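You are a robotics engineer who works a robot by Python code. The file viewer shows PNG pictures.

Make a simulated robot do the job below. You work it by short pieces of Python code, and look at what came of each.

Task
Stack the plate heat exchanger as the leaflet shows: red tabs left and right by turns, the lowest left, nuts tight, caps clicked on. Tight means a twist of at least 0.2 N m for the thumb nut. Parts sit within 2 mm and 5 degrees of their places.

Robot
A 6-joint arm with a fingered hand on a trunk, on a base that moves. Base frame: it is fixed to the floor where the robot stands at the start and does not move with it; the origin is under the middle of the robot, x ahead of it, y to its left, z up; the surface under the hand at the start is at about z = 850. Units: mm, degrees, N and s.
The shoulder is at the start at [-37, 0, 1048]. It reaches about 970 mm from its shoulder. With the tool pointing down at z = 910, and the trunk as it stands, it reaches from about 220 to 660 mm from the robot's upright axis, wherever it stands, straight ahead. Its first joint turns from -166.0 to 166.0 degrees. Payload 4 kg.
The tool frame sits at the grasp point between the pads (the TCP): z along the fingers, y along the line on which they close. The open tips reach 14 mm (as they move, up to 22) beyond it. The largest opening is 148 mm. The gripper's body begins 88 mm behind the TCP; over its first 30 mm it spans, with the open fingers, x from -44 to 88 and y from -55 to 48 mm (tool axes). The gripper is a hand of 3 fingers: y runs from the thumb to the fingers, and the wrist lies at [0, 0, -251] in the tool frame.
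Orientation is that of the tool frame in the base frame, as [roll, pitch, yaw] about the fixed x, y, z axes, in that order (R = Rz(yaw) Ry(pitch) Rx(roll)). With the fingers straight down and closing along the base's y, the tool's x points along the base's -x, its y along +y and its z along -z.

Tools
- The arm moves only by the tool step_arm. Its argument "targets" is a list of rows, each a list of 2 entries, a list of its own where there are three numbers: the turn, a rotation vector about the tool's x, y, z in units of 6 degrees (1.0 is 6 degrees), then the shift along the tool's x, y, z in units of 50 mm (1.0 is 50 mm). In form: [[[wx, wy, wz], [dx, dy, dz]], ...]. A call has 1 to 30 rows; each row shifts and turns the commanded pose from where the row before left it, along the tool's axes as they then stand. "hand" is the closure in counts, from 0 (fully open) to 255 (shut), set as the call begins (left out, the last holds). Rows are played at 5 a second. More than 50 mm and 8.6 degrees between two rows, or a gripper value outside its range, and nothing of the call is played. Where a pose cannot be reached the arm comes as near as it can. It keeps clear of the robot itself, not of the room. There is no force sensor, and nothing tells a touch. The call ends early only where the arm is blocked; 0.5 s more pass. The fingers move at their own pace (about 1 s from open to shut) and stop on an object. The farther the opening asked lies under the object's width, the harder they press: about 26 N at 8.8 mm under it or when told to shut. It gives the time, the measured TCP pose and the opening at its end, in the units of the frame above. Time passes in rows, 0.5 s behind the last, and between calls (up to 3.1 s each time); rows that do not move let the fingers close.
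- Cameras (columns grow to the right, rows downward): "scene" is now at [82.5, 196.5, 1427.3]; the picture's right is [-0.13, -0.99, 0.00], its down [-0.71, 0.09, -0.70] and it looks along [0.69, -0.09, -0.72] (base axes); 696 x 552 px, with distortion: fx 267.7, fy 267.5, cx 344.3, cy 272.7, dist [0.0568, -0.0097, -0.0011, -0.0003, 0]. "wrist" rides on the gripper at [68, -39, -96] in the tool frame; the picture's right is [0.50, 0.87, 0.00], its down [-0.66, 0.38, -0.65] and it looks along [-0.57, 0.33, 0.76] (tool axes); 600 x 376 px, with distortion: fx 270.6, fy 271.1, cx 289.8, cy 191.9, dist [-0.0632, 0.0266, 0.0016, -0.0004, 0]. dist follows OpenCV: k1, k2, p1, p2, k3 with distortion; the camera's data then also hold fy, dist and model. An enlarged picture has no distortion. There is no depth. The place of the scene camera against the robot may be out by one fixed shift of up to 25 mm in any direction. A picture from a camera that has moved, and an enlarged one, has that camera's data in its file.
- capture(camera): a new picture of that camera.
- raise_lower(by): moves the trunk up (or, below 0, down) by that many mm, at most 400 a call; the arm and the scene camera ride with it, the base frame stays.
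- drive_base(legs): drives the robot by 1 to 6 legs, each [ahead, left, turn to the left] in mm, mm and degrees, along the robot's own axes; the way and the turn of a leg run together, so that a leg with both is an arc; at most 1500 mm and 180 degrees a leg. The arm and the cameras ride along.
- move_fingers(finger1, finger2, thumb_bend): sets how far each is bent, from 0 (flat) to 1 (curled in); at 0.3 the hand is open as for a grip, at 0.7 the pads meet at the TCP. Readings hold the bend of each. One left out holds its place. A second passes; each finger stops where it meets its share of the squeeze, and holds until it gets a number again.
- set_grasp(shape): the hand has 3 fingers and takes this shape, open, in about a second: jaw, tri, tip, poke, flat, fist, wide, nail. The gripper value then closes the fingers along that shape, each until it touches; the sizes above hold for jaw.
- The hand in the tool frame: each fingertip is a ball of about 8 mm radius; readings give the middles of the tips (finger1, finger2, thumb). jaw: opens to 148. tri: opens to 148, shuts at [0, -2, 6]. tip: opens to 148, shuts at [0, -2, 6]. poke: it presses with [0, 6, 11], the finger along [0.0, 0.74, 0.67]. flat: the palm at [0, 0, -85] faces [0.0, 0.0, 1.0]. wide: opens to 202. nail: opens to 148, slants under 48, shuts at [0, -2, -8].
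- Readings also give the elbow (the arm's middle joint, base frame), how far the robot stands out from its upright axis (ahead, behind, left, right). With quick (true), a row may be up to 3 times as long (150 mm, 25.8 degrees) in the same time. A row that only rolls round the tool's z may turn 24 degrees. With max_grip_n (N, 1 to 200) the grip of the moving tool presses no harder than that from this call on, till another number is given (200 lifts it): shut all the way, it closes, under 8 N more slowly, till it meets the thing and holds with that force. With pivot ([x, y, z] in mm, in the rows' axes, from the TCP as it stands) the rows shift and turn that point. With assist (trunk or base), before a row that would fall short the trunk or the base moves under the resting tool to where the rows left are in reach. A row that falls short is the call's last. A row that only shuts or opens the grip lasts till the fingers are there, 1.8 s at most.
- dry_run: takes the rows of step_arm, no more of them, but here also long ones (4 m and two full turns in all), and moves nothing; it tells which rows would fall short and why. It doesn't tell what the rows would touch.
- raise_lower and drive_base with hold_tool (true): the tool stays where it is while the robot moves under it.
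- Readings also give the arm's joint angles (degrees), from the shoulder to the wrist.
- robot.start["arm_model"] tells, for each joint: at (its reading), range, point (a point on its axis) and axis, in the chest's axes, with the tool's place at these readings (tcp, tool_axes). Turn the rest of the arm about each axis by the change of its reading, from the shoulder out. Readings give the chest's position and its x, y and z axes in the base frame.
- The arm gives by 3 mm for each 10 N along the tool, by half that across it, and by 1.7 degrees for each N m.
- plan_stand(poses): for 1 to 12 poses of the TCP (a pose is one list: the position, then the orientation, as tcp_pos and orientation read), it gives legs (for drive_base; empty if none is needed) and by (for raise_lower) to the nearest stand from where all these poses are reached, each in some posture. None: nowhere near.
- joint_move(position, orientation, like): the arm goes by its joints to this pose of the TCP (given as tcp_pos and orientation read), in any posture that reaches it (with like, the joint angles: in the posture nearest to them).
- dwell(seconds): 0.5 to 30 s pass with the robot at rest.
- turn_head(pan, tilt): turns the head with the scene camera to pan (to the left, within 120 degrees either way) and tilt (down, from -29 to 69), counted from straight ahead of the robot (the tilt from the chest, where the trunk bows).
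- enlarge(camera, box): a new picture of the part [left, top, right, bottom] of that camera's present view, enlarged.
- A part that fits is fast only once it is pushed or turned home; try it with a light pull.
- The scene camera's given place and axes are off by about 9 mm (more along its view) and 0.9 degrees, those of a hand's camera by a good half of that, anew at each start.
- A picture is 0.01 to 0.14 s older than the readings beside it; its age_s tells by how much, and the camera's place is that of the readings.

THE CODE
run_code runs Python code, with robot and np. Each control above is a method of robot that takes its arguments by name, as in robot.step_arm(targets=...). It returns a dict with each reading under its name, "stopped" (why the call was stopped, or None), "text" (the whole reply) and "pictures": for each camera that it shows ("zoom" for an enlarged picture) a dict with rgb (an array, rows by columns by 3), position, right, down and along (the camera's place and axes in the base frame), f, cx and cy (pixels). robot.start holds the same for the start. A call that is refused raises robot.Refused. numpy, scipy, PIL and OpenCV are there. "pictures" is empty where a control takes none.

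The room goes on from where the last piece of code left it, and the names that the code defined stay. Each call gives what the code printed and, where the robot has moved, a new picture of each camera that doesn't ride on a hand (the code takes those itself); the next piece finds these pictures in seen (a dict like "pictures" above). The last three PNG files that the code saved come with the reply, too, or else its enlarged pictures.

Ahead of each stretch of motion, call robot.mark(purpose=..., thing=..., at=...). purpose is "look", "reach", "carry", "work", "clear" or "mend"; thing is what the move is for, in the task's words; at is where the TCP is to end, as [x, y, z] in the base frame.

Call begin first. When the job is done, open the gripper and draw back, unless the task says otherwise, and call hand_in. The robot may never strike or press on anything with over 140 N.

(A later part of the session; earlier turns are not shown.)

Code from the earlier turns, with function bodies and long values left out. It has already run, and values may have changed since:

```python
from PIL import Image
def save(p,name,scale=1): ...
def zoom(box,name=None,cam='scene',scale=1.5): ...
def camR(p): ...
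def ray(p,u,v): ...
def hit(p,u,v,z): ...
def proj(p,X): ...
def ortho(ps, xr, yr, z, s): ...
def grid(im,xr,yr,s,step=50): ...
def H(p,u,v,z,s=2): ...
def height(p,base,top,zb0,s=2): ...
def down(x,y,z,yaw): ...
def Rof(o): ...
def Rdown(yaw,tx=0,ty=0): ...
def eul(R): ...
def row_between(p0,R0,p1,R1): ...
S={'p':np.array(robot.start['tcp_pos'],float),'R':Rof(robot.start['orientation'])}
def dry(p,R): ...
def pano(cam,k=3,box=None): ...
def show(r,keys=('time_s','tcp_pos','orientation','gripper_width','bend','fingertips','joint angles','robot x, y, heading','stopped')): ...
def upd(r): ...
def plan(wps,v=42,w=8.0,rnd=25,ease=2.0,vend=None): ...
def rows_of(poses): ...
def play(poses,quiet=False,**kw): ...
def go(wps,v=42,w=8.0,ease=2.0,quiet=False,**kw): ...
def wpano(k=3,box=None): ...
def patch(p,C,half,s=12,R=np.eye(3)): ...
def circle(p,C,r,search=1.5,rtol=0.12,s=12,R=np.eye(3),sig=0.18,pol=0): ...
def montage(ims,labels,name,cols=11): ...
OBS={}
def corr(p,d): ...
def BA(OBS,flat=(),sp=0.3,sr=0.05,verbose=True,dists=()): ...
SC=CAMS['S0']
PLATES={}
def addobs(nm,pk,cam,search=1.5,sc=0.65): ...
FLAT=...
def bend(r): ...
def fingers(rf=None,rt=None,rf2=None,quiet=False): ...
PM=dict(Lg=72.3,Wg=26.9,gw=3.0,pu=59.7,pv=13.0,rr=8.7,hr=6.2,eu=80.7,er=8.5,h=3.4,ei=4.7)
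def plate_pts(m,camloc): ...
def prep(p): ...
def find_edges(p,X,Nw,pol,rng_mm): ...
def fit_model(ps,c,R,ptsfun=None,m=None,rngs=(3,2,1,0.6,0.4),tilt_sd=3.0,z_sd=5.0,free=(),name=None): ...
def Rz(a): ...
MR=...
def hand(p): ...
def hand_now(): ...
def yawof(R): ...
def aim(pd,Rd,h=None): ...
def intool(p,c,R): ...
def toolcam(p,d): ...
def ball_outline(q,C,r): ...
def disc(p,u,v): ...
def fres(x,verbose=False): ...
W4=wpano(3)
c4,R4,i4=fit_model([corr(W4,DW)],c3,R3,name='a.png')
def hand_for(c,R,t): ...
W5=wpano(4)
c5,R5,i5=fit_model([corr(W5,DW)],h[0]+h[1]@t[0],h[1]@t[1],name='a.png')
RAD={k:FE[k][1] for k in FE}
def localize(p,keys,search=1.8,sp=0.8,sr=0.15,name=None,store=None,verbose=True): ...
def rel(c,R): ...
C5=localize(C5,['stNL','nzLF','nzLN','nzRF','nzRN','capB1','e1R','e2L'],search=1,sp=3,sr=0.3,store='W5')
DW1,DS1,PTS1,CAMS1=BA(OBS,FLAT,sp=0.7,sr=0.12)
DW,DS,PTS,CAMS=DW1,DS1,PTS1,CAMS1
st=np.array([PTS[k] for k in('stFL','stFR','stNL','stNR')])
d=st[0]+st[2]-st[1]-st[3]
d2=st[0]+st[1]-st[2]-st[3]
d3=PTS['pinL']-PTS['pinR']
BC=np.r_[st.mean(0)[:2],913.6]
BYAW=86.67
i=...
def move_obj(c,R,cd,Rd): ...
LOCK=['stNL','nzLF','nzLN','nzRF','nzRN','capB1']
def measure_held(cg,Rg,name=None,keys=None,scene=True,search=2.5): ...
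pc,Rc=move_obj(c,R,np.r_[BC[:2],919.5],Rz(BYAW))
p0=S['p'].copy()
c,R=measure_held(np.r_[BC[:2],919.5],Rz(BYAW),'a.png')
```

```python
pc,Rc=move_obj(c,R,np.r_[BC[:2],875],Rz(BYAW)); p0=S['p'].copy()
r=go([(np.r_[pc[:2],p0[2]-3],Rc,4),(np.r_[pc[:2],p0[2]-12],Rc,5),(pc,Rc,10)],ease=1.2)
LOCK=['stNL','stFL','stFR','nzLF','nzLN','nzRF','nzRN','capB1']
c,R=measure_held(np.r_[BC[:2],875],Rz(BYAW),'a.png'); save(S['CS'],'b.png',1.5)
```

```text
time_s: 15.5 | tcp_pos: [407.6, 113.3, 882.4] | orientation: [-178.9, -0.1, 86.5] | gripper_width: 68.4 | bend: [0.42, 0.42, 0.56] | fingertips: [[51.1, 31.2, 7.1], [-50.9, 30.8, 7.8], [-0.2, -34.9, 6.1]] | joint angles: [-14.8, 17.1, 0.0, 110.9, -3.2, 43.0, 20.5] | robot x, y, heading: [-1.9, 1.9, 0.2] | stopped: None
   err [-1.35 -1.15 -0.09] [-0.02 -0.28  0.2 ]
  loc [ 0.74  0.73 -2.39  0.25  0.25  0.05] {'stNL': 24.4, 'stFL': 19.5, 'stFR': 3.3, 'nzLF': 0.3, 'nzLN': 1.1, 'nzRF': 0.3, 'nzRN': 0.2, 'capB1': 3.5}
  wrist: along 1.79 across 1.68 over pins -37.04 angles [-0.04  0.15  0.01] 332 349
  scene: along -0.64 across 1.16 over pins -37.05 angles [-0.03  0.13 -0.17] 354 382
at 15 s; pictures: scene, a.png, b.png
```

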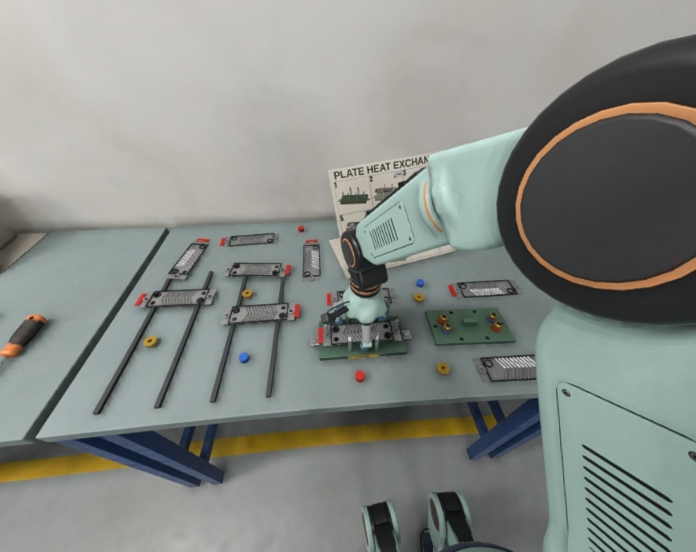

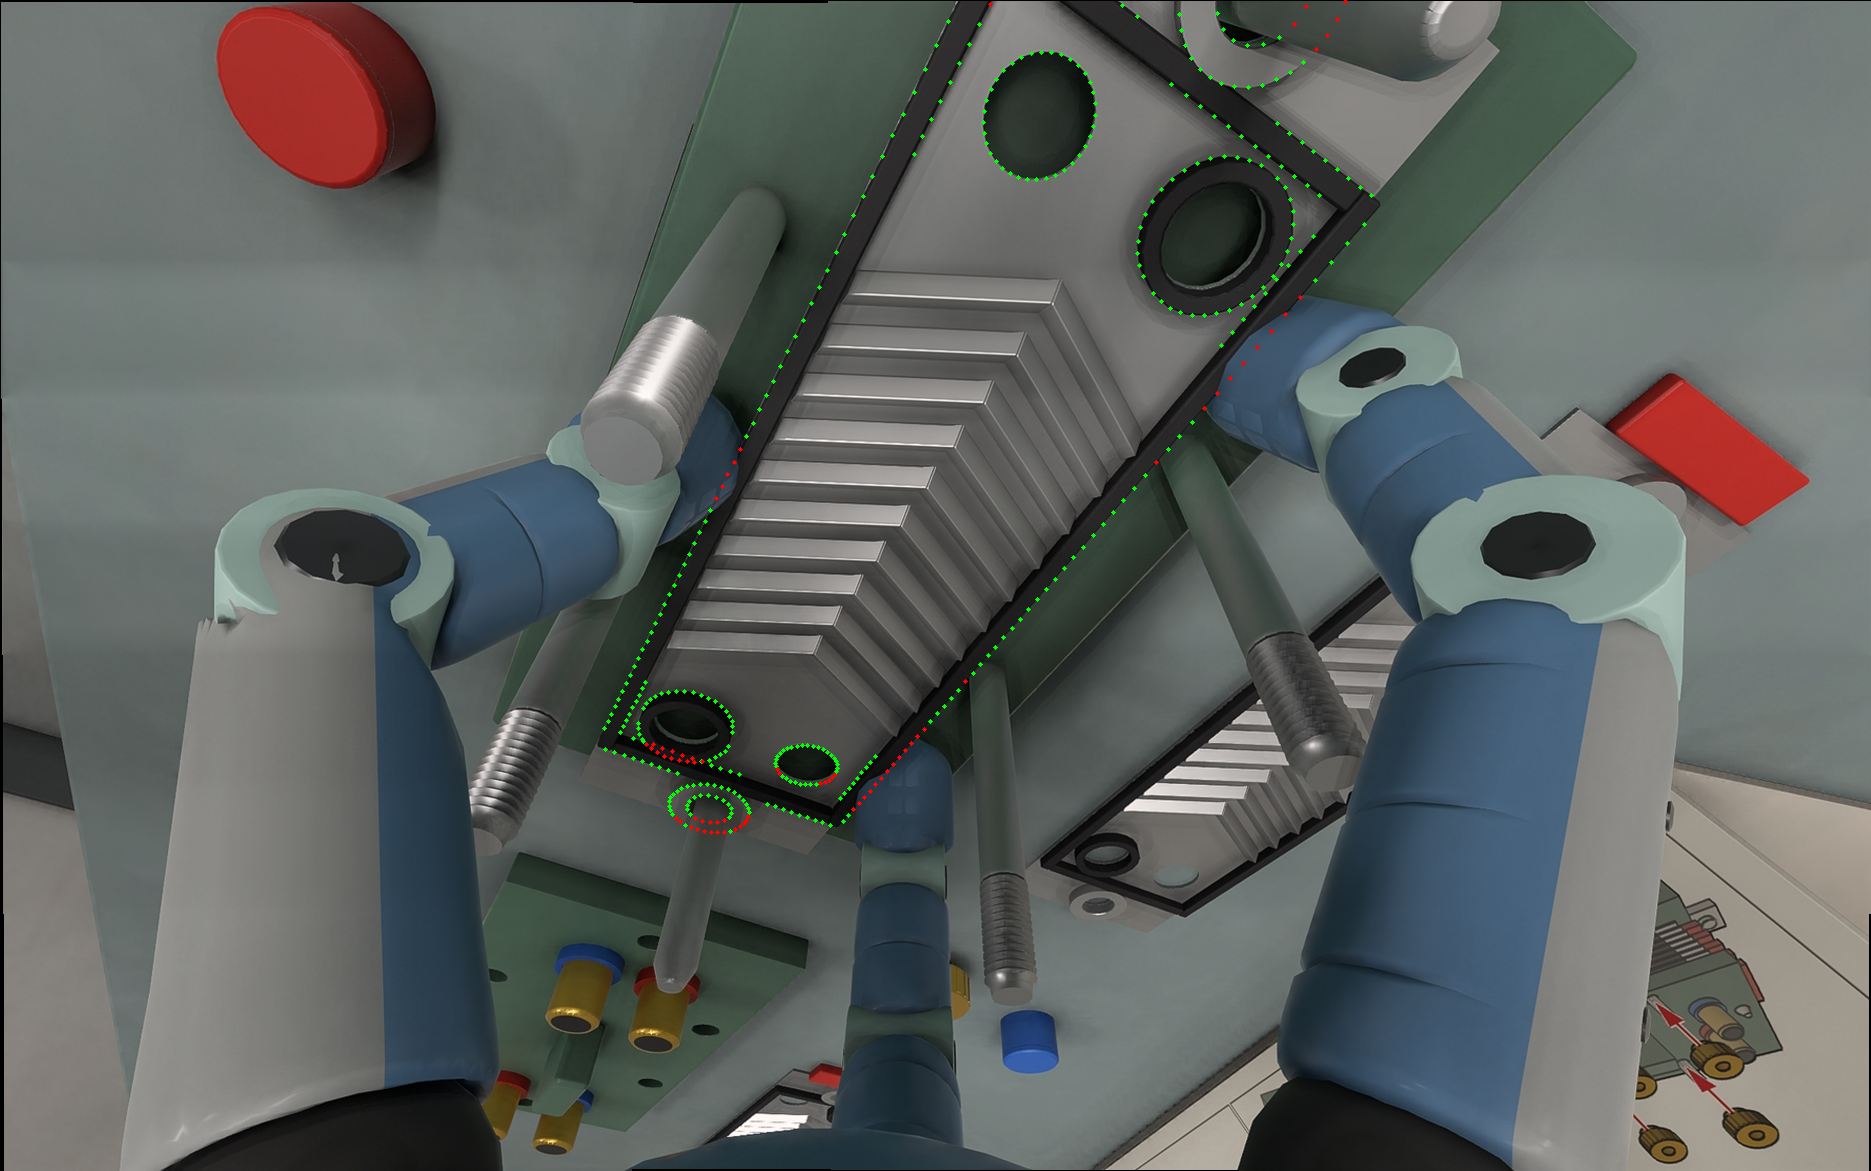

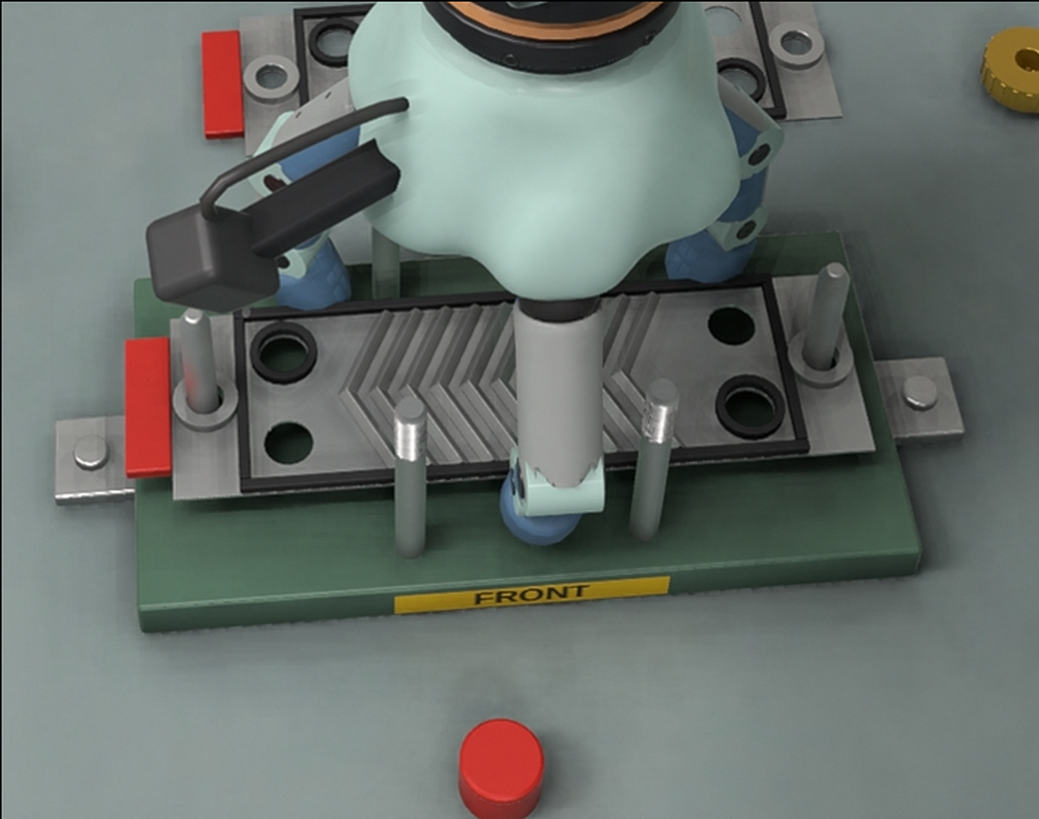

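```python
def refresh_plates():
    for k,E in PLATES.items():
        uv=proj(SC,E); zz=E[:,2]-847.5+PTS['e1L'][2]; E2=np.array([hit(CAMS['S0'],*uv[i],zz[i]) for i in(0,1)])
        d=E2[0]-E2[1]; PP[k]=(E2.mean(0),Rz(np.degrees(np.arctan2(d[1],d[0]))))
        print(k,PP[k][0],round(yawof(PP[k][1]),1))
PP={}; refresh_plates()
robot.mark(purpose='clear',thing='first plate',at=[408,114,955])
r=fingers(71,46)
p0=S['p'].copy(); R0=S['R']; cD=PP['D'][0]; yD=yawof(PP['D'][1])%180
robot.mark(purpose='reach',thing='second plate (tab right)',at=[297,-213,863])
r=go([(np.r_[p0[:2],975],R0,30),((330,-130,965),Rdown(yD)),((cD[0]+4,cD[1],915),Rdown(yD),30)],ease=1.5)
W=wpano(3); C=corr(W,DW); c,R,i=fit_model([C],cD,Rz(yD),tilt_sd=0.2,name='a.png'); t=intool(W,c,R); print(c,eul(R),i['inl'],i['n'],'in tool',t[0],eul(t[1]),'hand',hand(W)[0])
Sp=pano('scene',6,[300,285,420,380]); CS=localize(corr(Sp,DS),['stNL','stNR','stFL','stFR','lugL','capR1'],search=2,sp=1,sr=0.1)
c1,R1,i1=fit_model([CS],np.r_[BC[:2],864],Rz(BYAW)); print(rel(c1,R1),c1,i1['inl']); save(CS,'b.png',1.5)
```

```text
A [330.18 456.23 858.91] 88.8
B [532.58  86.43 849.91] 86.6
C [ 516.32 -255.83  849.91] 87.0
D [ 292.62 -210.23  849.91] -93.4
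E [511.37 363.64 858.91] -93.7
F [676.24 388.01 858.91] -98.8
G [594.73 580.43 858.91] 85.1
H [704.41 221.76 849.91] -2.7
I [835.77 417.96 849.91] 89.2
J [760.39 596.69 854.41] -9.6
time_s: 16.7 | tcp_pos: [408.6, 113.7, 883.9] | orientation: [-178.9, -0.1, 86.5] | gripper_width: 88.0 | bend: [0.35, 0.35, 0.44] | fingertips: [[62.3, 35.9, 6.0], [-63.1, 36.0, 6.3], [0.1, -46.7, 6.1]] | joint angles: [-14.8, 17.1, 0.0, 110.8, -3.1, 43.2, 20.4] | robot x, y, heading: [-1.9, 1.9, 0.2] | stopped: None
   radii [71.9  72.65 46.7 ]
time_s: 20.0 | tcp_pos: [296.1, -210.1, 912.7] | orientation: [-179.8, -0.1, 86.5] | gripper_width: 87.3 | bend: [0.35, 0.35, 0.48] | fingertips: [[63.6, 37.5, 5.4], [-63.1, 36.0, 6.3], [-0.6, -44.1, 4.9]] | joint angles: [34.5, 7.1, 0.0, 122.8, 8.8, 42.2, -37.2] | robot x, y, heading: [-1.9, 1.9, 0.2] | stopped: None
   err [-0.52  0.13 -2.3 ] [0.2  0.1  0.14]
[ 291.63 -212.65  850.32] [ 0.05  0.07 86.72] 379 382 in tool [-1.74 -3.66 63.68] [179.85  -0.3   -0.13] hand [ 295.61 -211.4   913.99]
  loc [-0.04 -0.06  0.13 -0.   -0.    0.01] {'stNL': 0.1, 'stNR': 0.2, 'stFL': 0.2, 'stFR': 0.1, 'lugL': 0.1, 'capR1': 0.2}
along -0.66 across 0.46 over pins -49.75 angles [ 0.21 -0.04 -0.19] [407.72 116.06 863.85] 433
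at 20 s; pictures: scene, a.png, b.png
```

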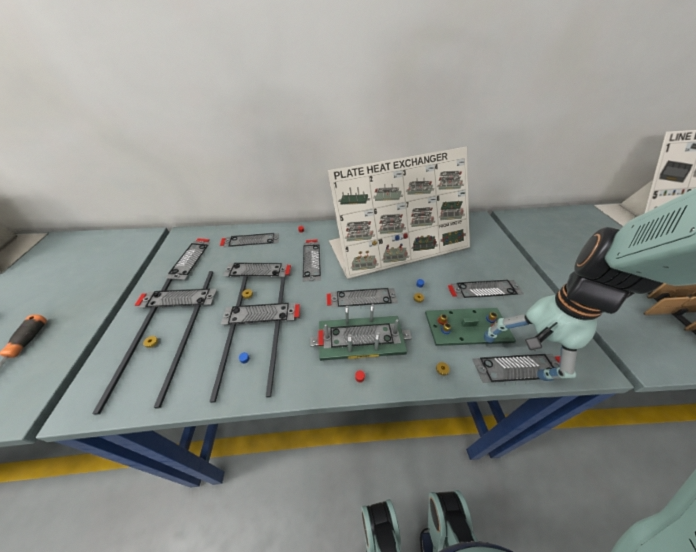

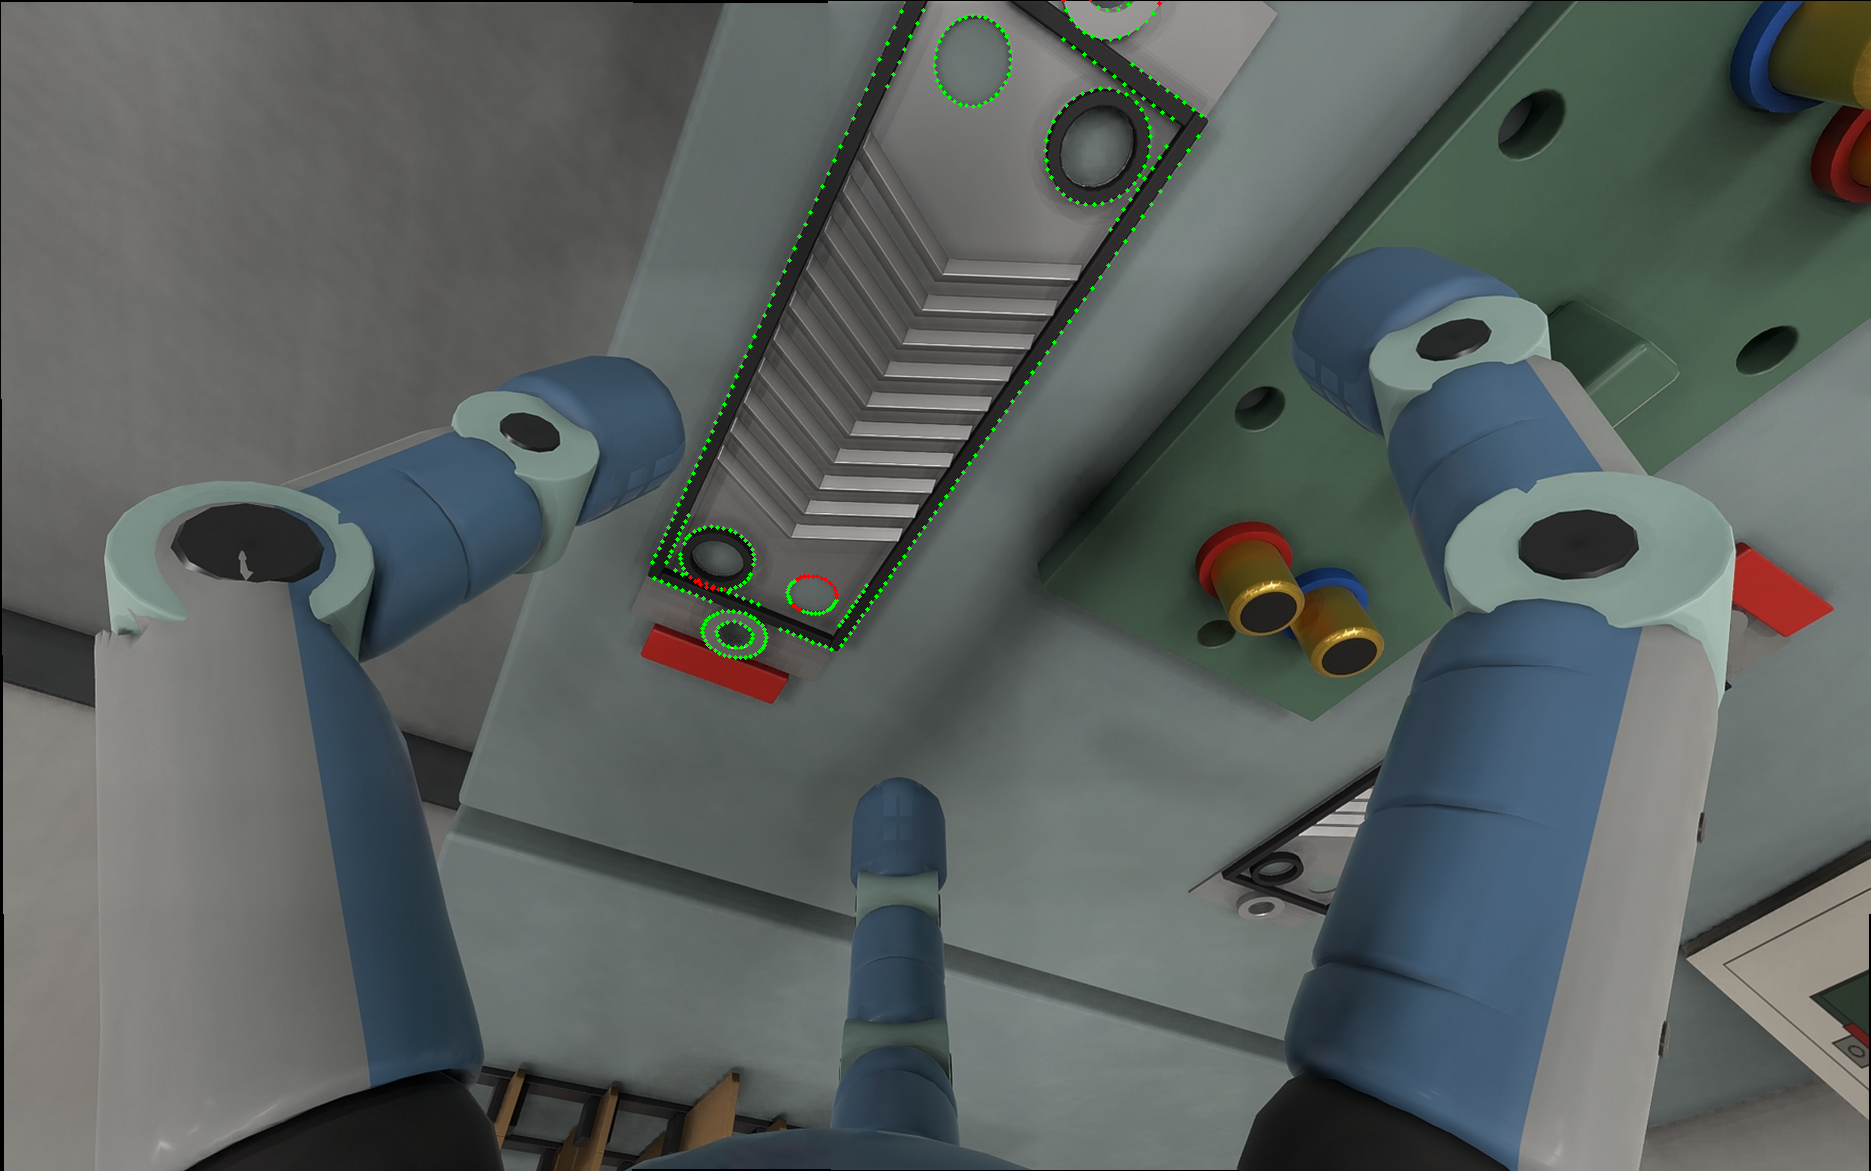

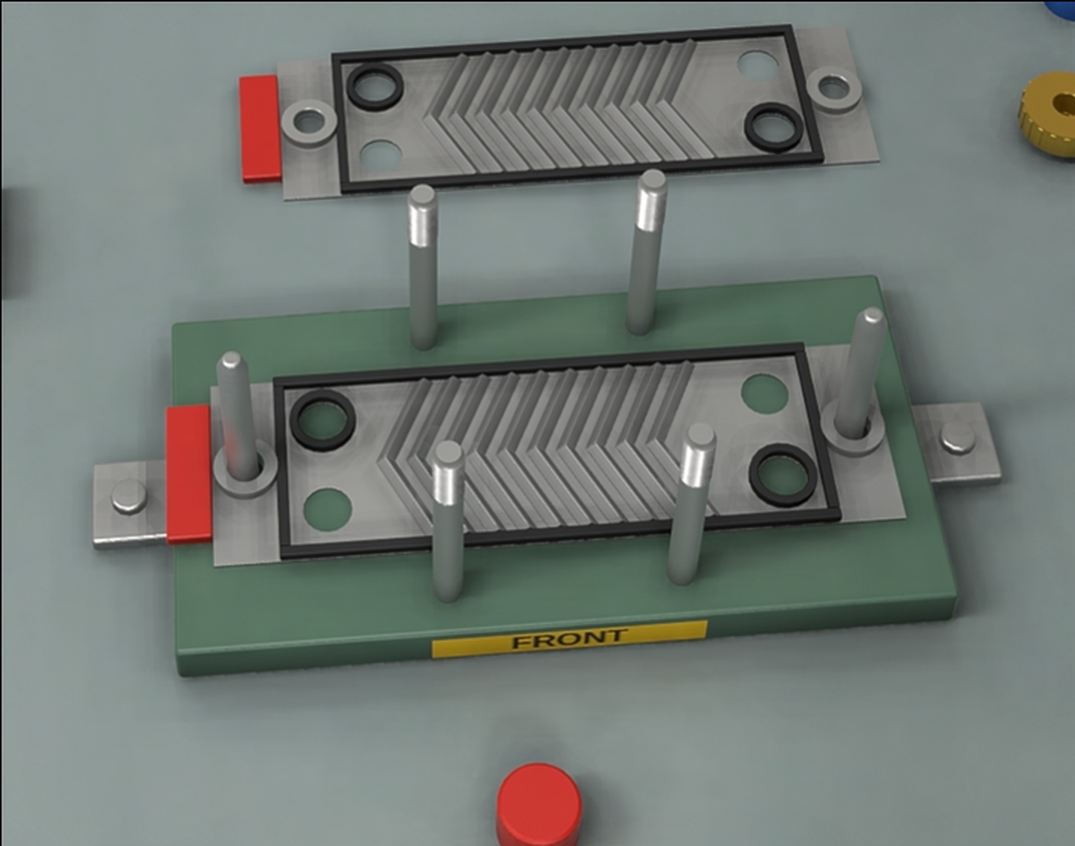

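```python
c4n,R4n,_=fit_model([corr(W4,DW)],c4+[2,2,0],R4); t4=intool(W4,c4n,R4n); print('held A in tool',t4[0],eul(t4[1]))
YB=t4[0][1]+1.85; print('y bias',YB)
def grasp_pose(W,c,R,ztool,xt=0.0,yt=-4.0):
    h=hand(W); y=yawof(R); Rd=Rdown(y)
    if (Rd[:,0]@h[1][:,0])<0: Rd=Rdown(y+180)
    pd=c-Rd@np.array([xt,yt+YB,ztool]); return aim(pd,Rd,h)
pc,Rc=grasp_pose(W,c,R,9.5); print(pc,eul(Rc))
r=go([(pc+[0,0,12],Rc,22),(pc,Rc,6)],ease=1.5)
def look_plate(c,R,name=None,k=3,**kw):
    W=wpano(k); C=corr(W,DW); c,R,i=fit_model([C],c,R,name=name,**kw); t=intool(W,c,R); h=hand(W)
    print('  plate',c,eul(R),i['inl'],i['n'],'in tool',t[0],eul(t[1]),'hand-cmd',h[0]-S['p']); return W,c,R,t
W,c,R,t=look_plate(c,R,'a.png')
```

```text
held A in tool [ 1.5  -0.43  6.83] [-179.57   -0.07    0.01]
y bias 1.4246468406926769
[ 295.21 -211.62  860.83] [179.79   0.23  86.76]
time_s: 21.7 | tcp_pos: [294.4, -211.9, 863.7] | orientation: [179.8, 0.4, 86.6] | gripper_width: 87.3 | bend: [0.35, 0.34, 0.49] | fingertips: [[63.6, 37.5, 5.4], [-64.1, 38.1, 6.3], [0.8, -42.6, 5.4]] | joint angles: [33.9, 12.7, 0.0, 125.5, 10.2, 33.2, -38.5] | robot x, y, heading: [-1.9, 1.9, 0.2] | stopped: None
   err [-0.81 -0.28  2.87] [ 0.01 -0.17  0.16]
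  plate [ 297.01 -212.55  847.28] [-1.89  2.49 81.31] 45 63 in tool [-1.06  2.16 17.16] [178.48  -2.11   5.26] hand-cmd [-0.39  0.39  3.59]
at 22 s; pictures: scene, a.png
```

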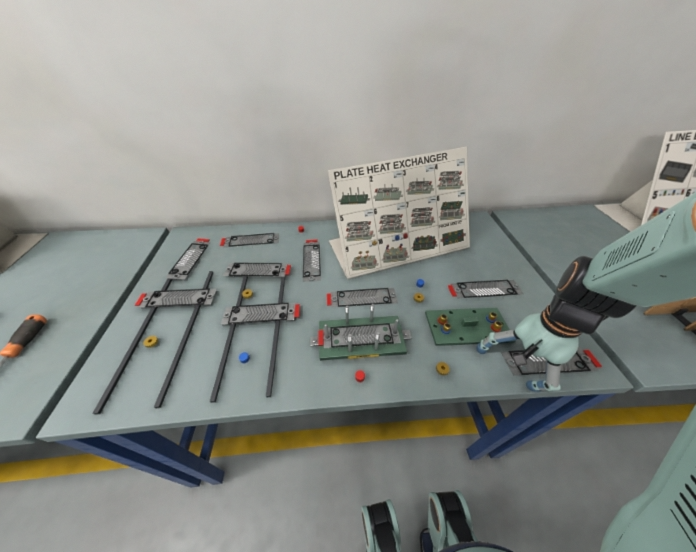

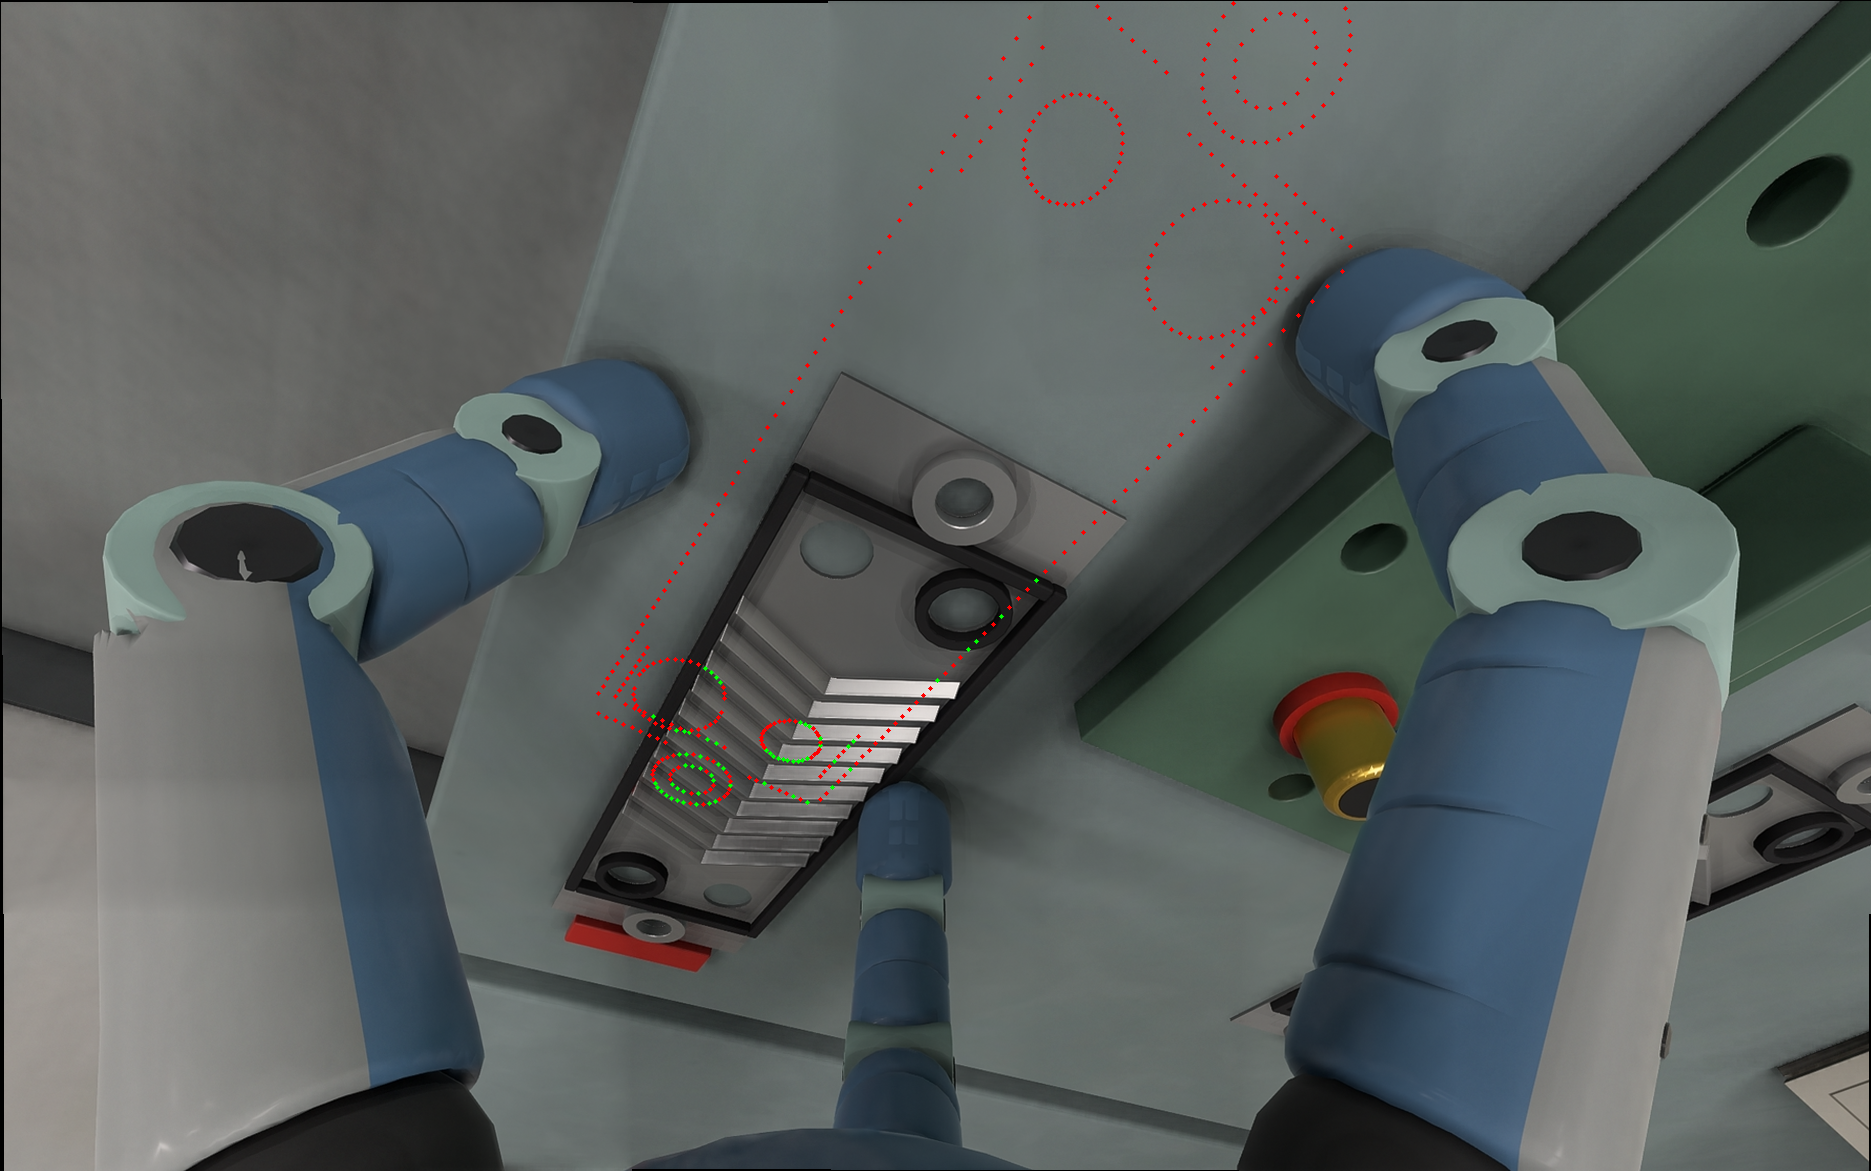

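```python
def plate_from_px(C,a,b,z=850.0):
    A=hit(C,*a,z);B=hit(C,*b,z); d=A-B; return (A+B)/2,Rz(np.degrees(np.arctan2(d[1],d[0])))
C=corr(W,DW); c,R=plate_from_px(C,(964,497),(653,927)); c,R,i=fit_model([C],c,R,tilt_sd=0.2); t=intool(W,c,R); print(c,eul(R),i['inl'],i['n'],'in tool',t[0],eul(t[1]))
Sp=pano('scene',3,[80,200,640,425]); CS=corr(Sp,DS)
im=ortho([CS],(230,900),(-480,700),850,1.3); Image.fromarray(grid(im,(230,900),(-480,700),1.3)).save('a.png')
```

```text
[ 299.06 -281.89  850.51] [ 0.    0.1  86.65] 415 423 in tool [-70.17   8.34  14.48] [-179.67    0.32   -0.06]
at 22 s; pictures: a.png
```

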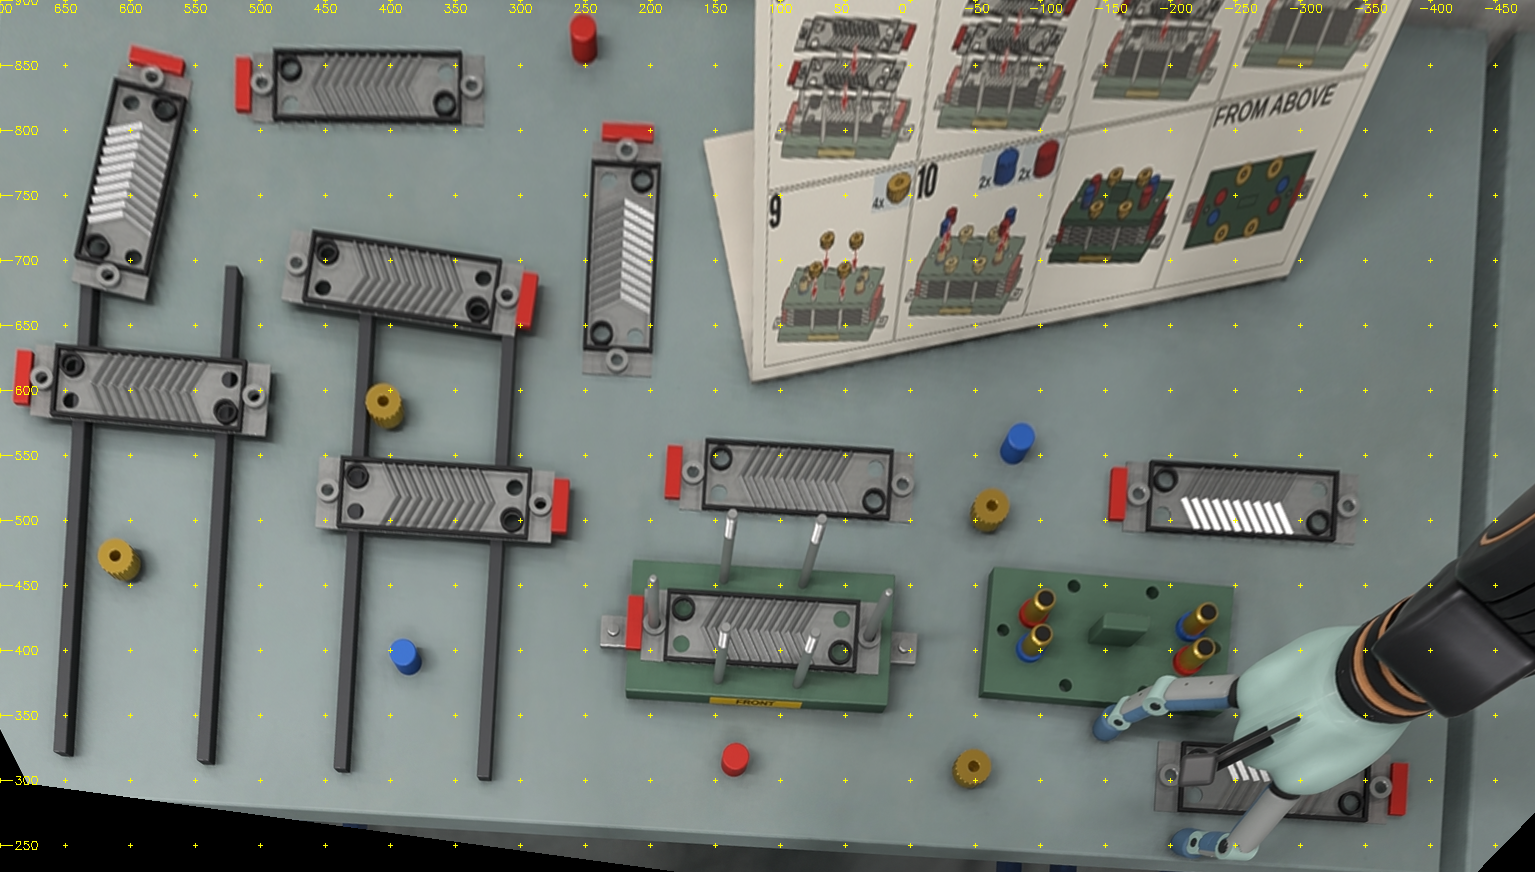

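```python
robot.mark(purpose='mend',thing='second plate (found shifted)',at=[303,-282,864])
pc,Rc=grasp_pose(W,c,R,13.0); pc[2]=c[2]+13.0+1.0; print(pc,eul(Rc)); p0=S['p'].copy()
r=go([(p0+[0,0,22],S['R'],12),(pc+[0,0,18],Rc,25),(pc,Rc,7)],ease=1.2)
W,c,R,t=look_plate(c,R,'a.png')
```

```text
[ 302.01 -282.42  864.51] [-179.89   -0.19   86.83]
time_s: 24.0 | tcp_pos: [302.7, -283.5, 863.3] | orientation: [-179.9, -0.3, 86.6] | gripper_width: 85.0 | bend: [0.35, 0.35, 0.49] | fingertips: [[63.7, 31.1, 6.8], [-62.8, 37.0, 6.6], [0.2, -44.2, 4.9]] | joint angles: [41.4, 18.9, 0.0, 115.6, 11.1, 38.5, -46.3] | robot x, y, heading: [-1.9, 1.9, 0.2] | stopped: None
   err [ 0.69 -1.08 -1.21] [-0.02  0.11  0.23]
  plate [ 298.17 -281.42  852.04] [ 0.92 -1.79 87.12] 69 102 in tool [ 1.17 -4.77 12.03] [-179.11    1.61   -0.55] hand-cmd [ 0.86 -0.49 -0.44]
at 24 s; pictures: scene, a.png
```

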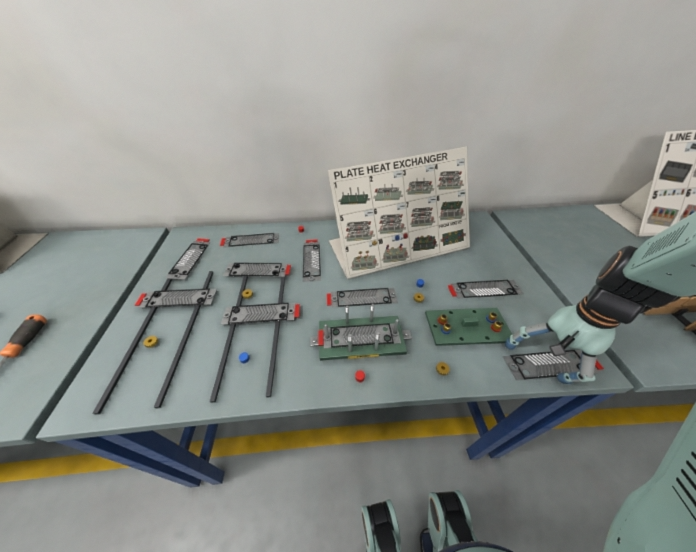

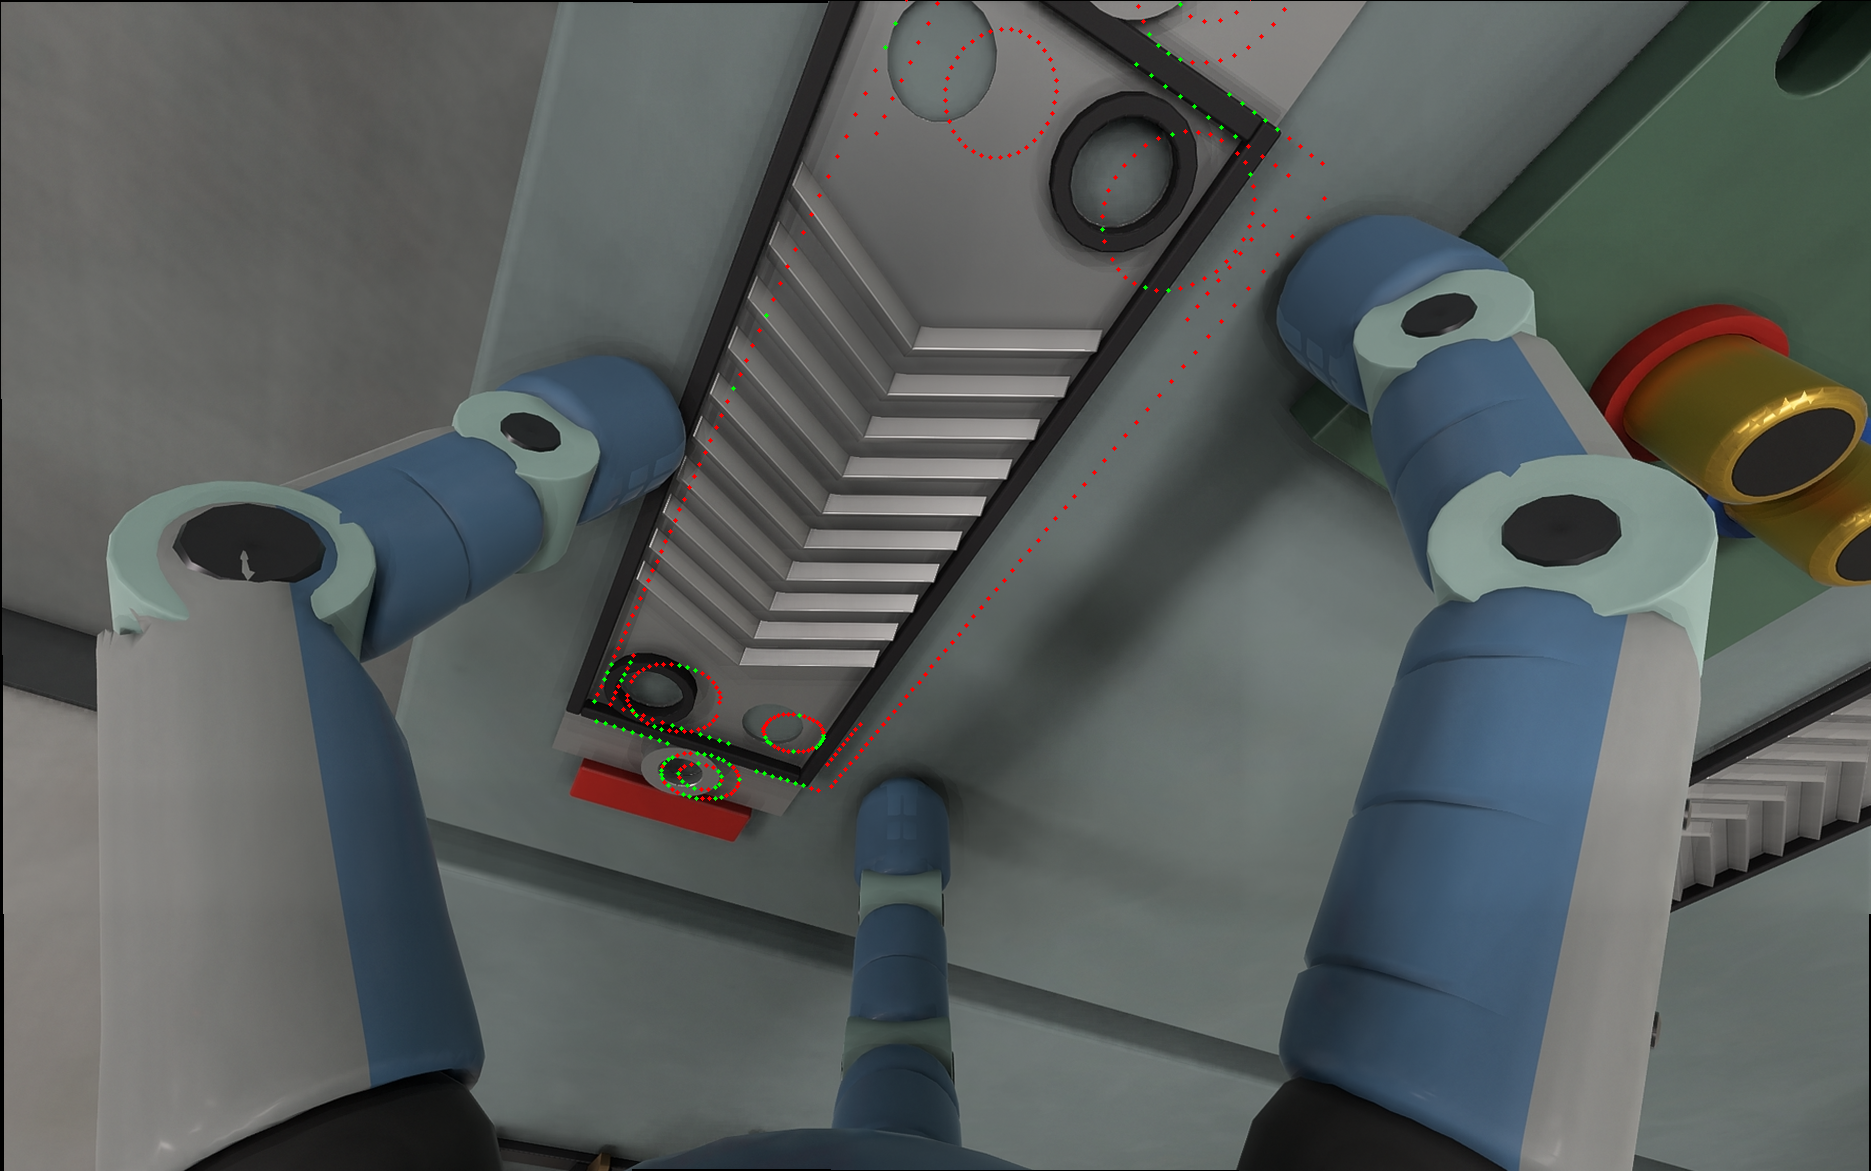

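```python
C=corr(W,DW); c,R,i=fit_model([C],c+[-5,0,-1.5],Rz(86.7),tilt_sd=0.2); t=intool(W,c,R); print(c,eul(R),i['inl'],i['n'],'in tool',t[0],eul(t[1]))
Sp=pano('scene',6,[420,295,620,400]); CS=corr(Sp,DS); save(CS,'a.png',1.2)
for k in('nzLF','nzLN','nzRF','nzRN'): print(k,circle(CS,PTS[k],RAD[k],search=4,rtol=0)[1]-PTS[k])
```

```text
[ 292.04 -281.45  849.44] [ 0.03  0.1  88.32] 364 370 in tool [  0.77 -10.9   14.63] [180.    -0.28  -1.75]
nzLF [-0.01 -0.09  0.  ]
nzLN [-0.   -0.09  0.  ]
nzRF [-0.  -0.1  0. ]
nzRN [ 0.  -0.1  0. ]
at 24 s; pictures: a.png
```

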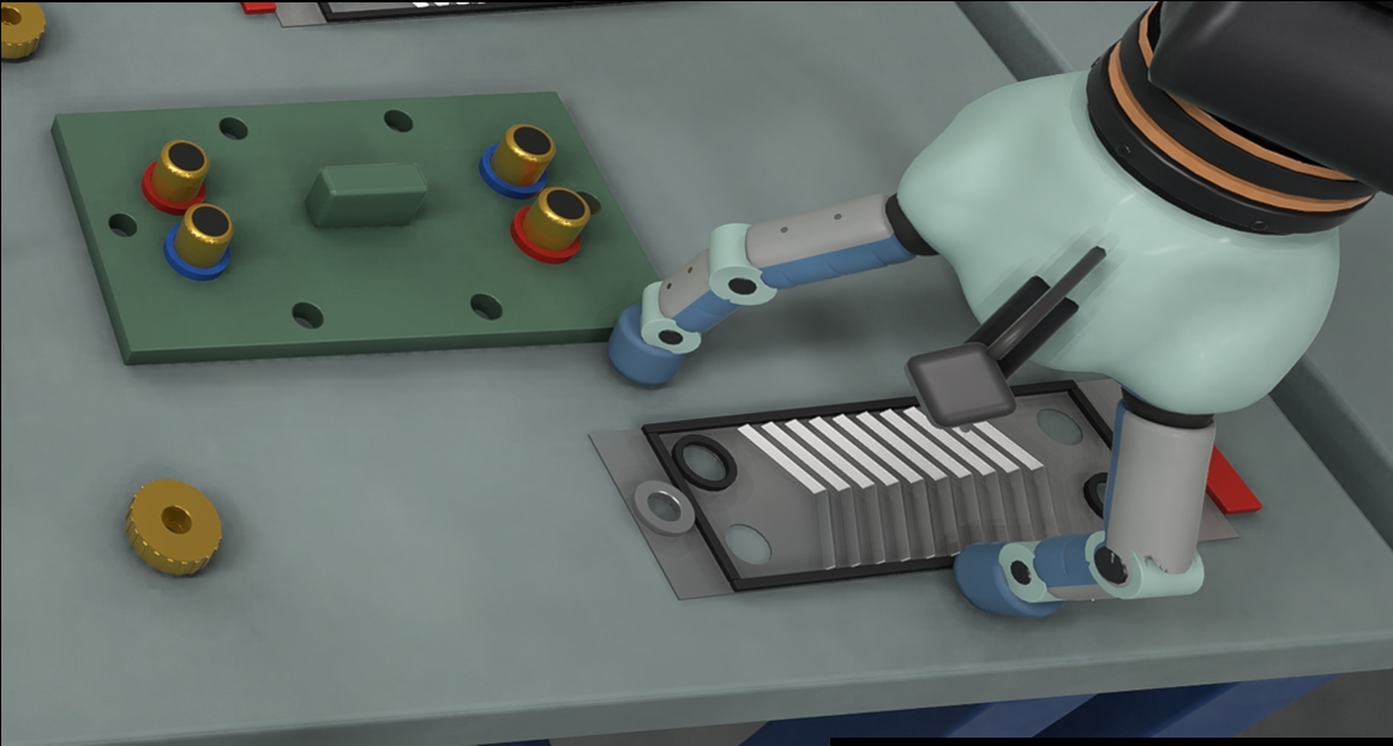

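```python
robot.mark(purpose='reach',thing='second plate (tab right)',at=[303,-282,864])
r=fingers(57,34)
W,c,R,t=look_plate(c+[7,0,0],Rz(86.7),'a.png',rngs=(5,3,2,1,0.6,0.4))
```

```text
time_s: 25.3 | tcp_pos: [302.3, -282.3, 866.3] | orientation: [-180.0, 0.1, 86.7] | gripper_width: 79.0 | bend: [0.38, 0.4, 0.54] | fingertips: [[56.2, 35.9, 7.5], [-55.0, 32.5, 8.0], [-0.3, -40.3, 6.9]] | joint angles: [41.2, 18.5, 0.0, 115.9, 10.8, 38.2, -46.0] | robot x, y, heading: [-1.9, 1.9, 0.2] | stopped: None
   radii [66.69 63.88 40.3 ]
  plate [ 301.55 -281.29  848.97] [-0.01  0.11 87.44] 396 400 in tool [ 0.03 -0.29 16.3 ] [-179.94    0.08   -0.78] hand-cmd [-0.19  1.14  0.77]
at 25 s; pictures: scene, a.png
```

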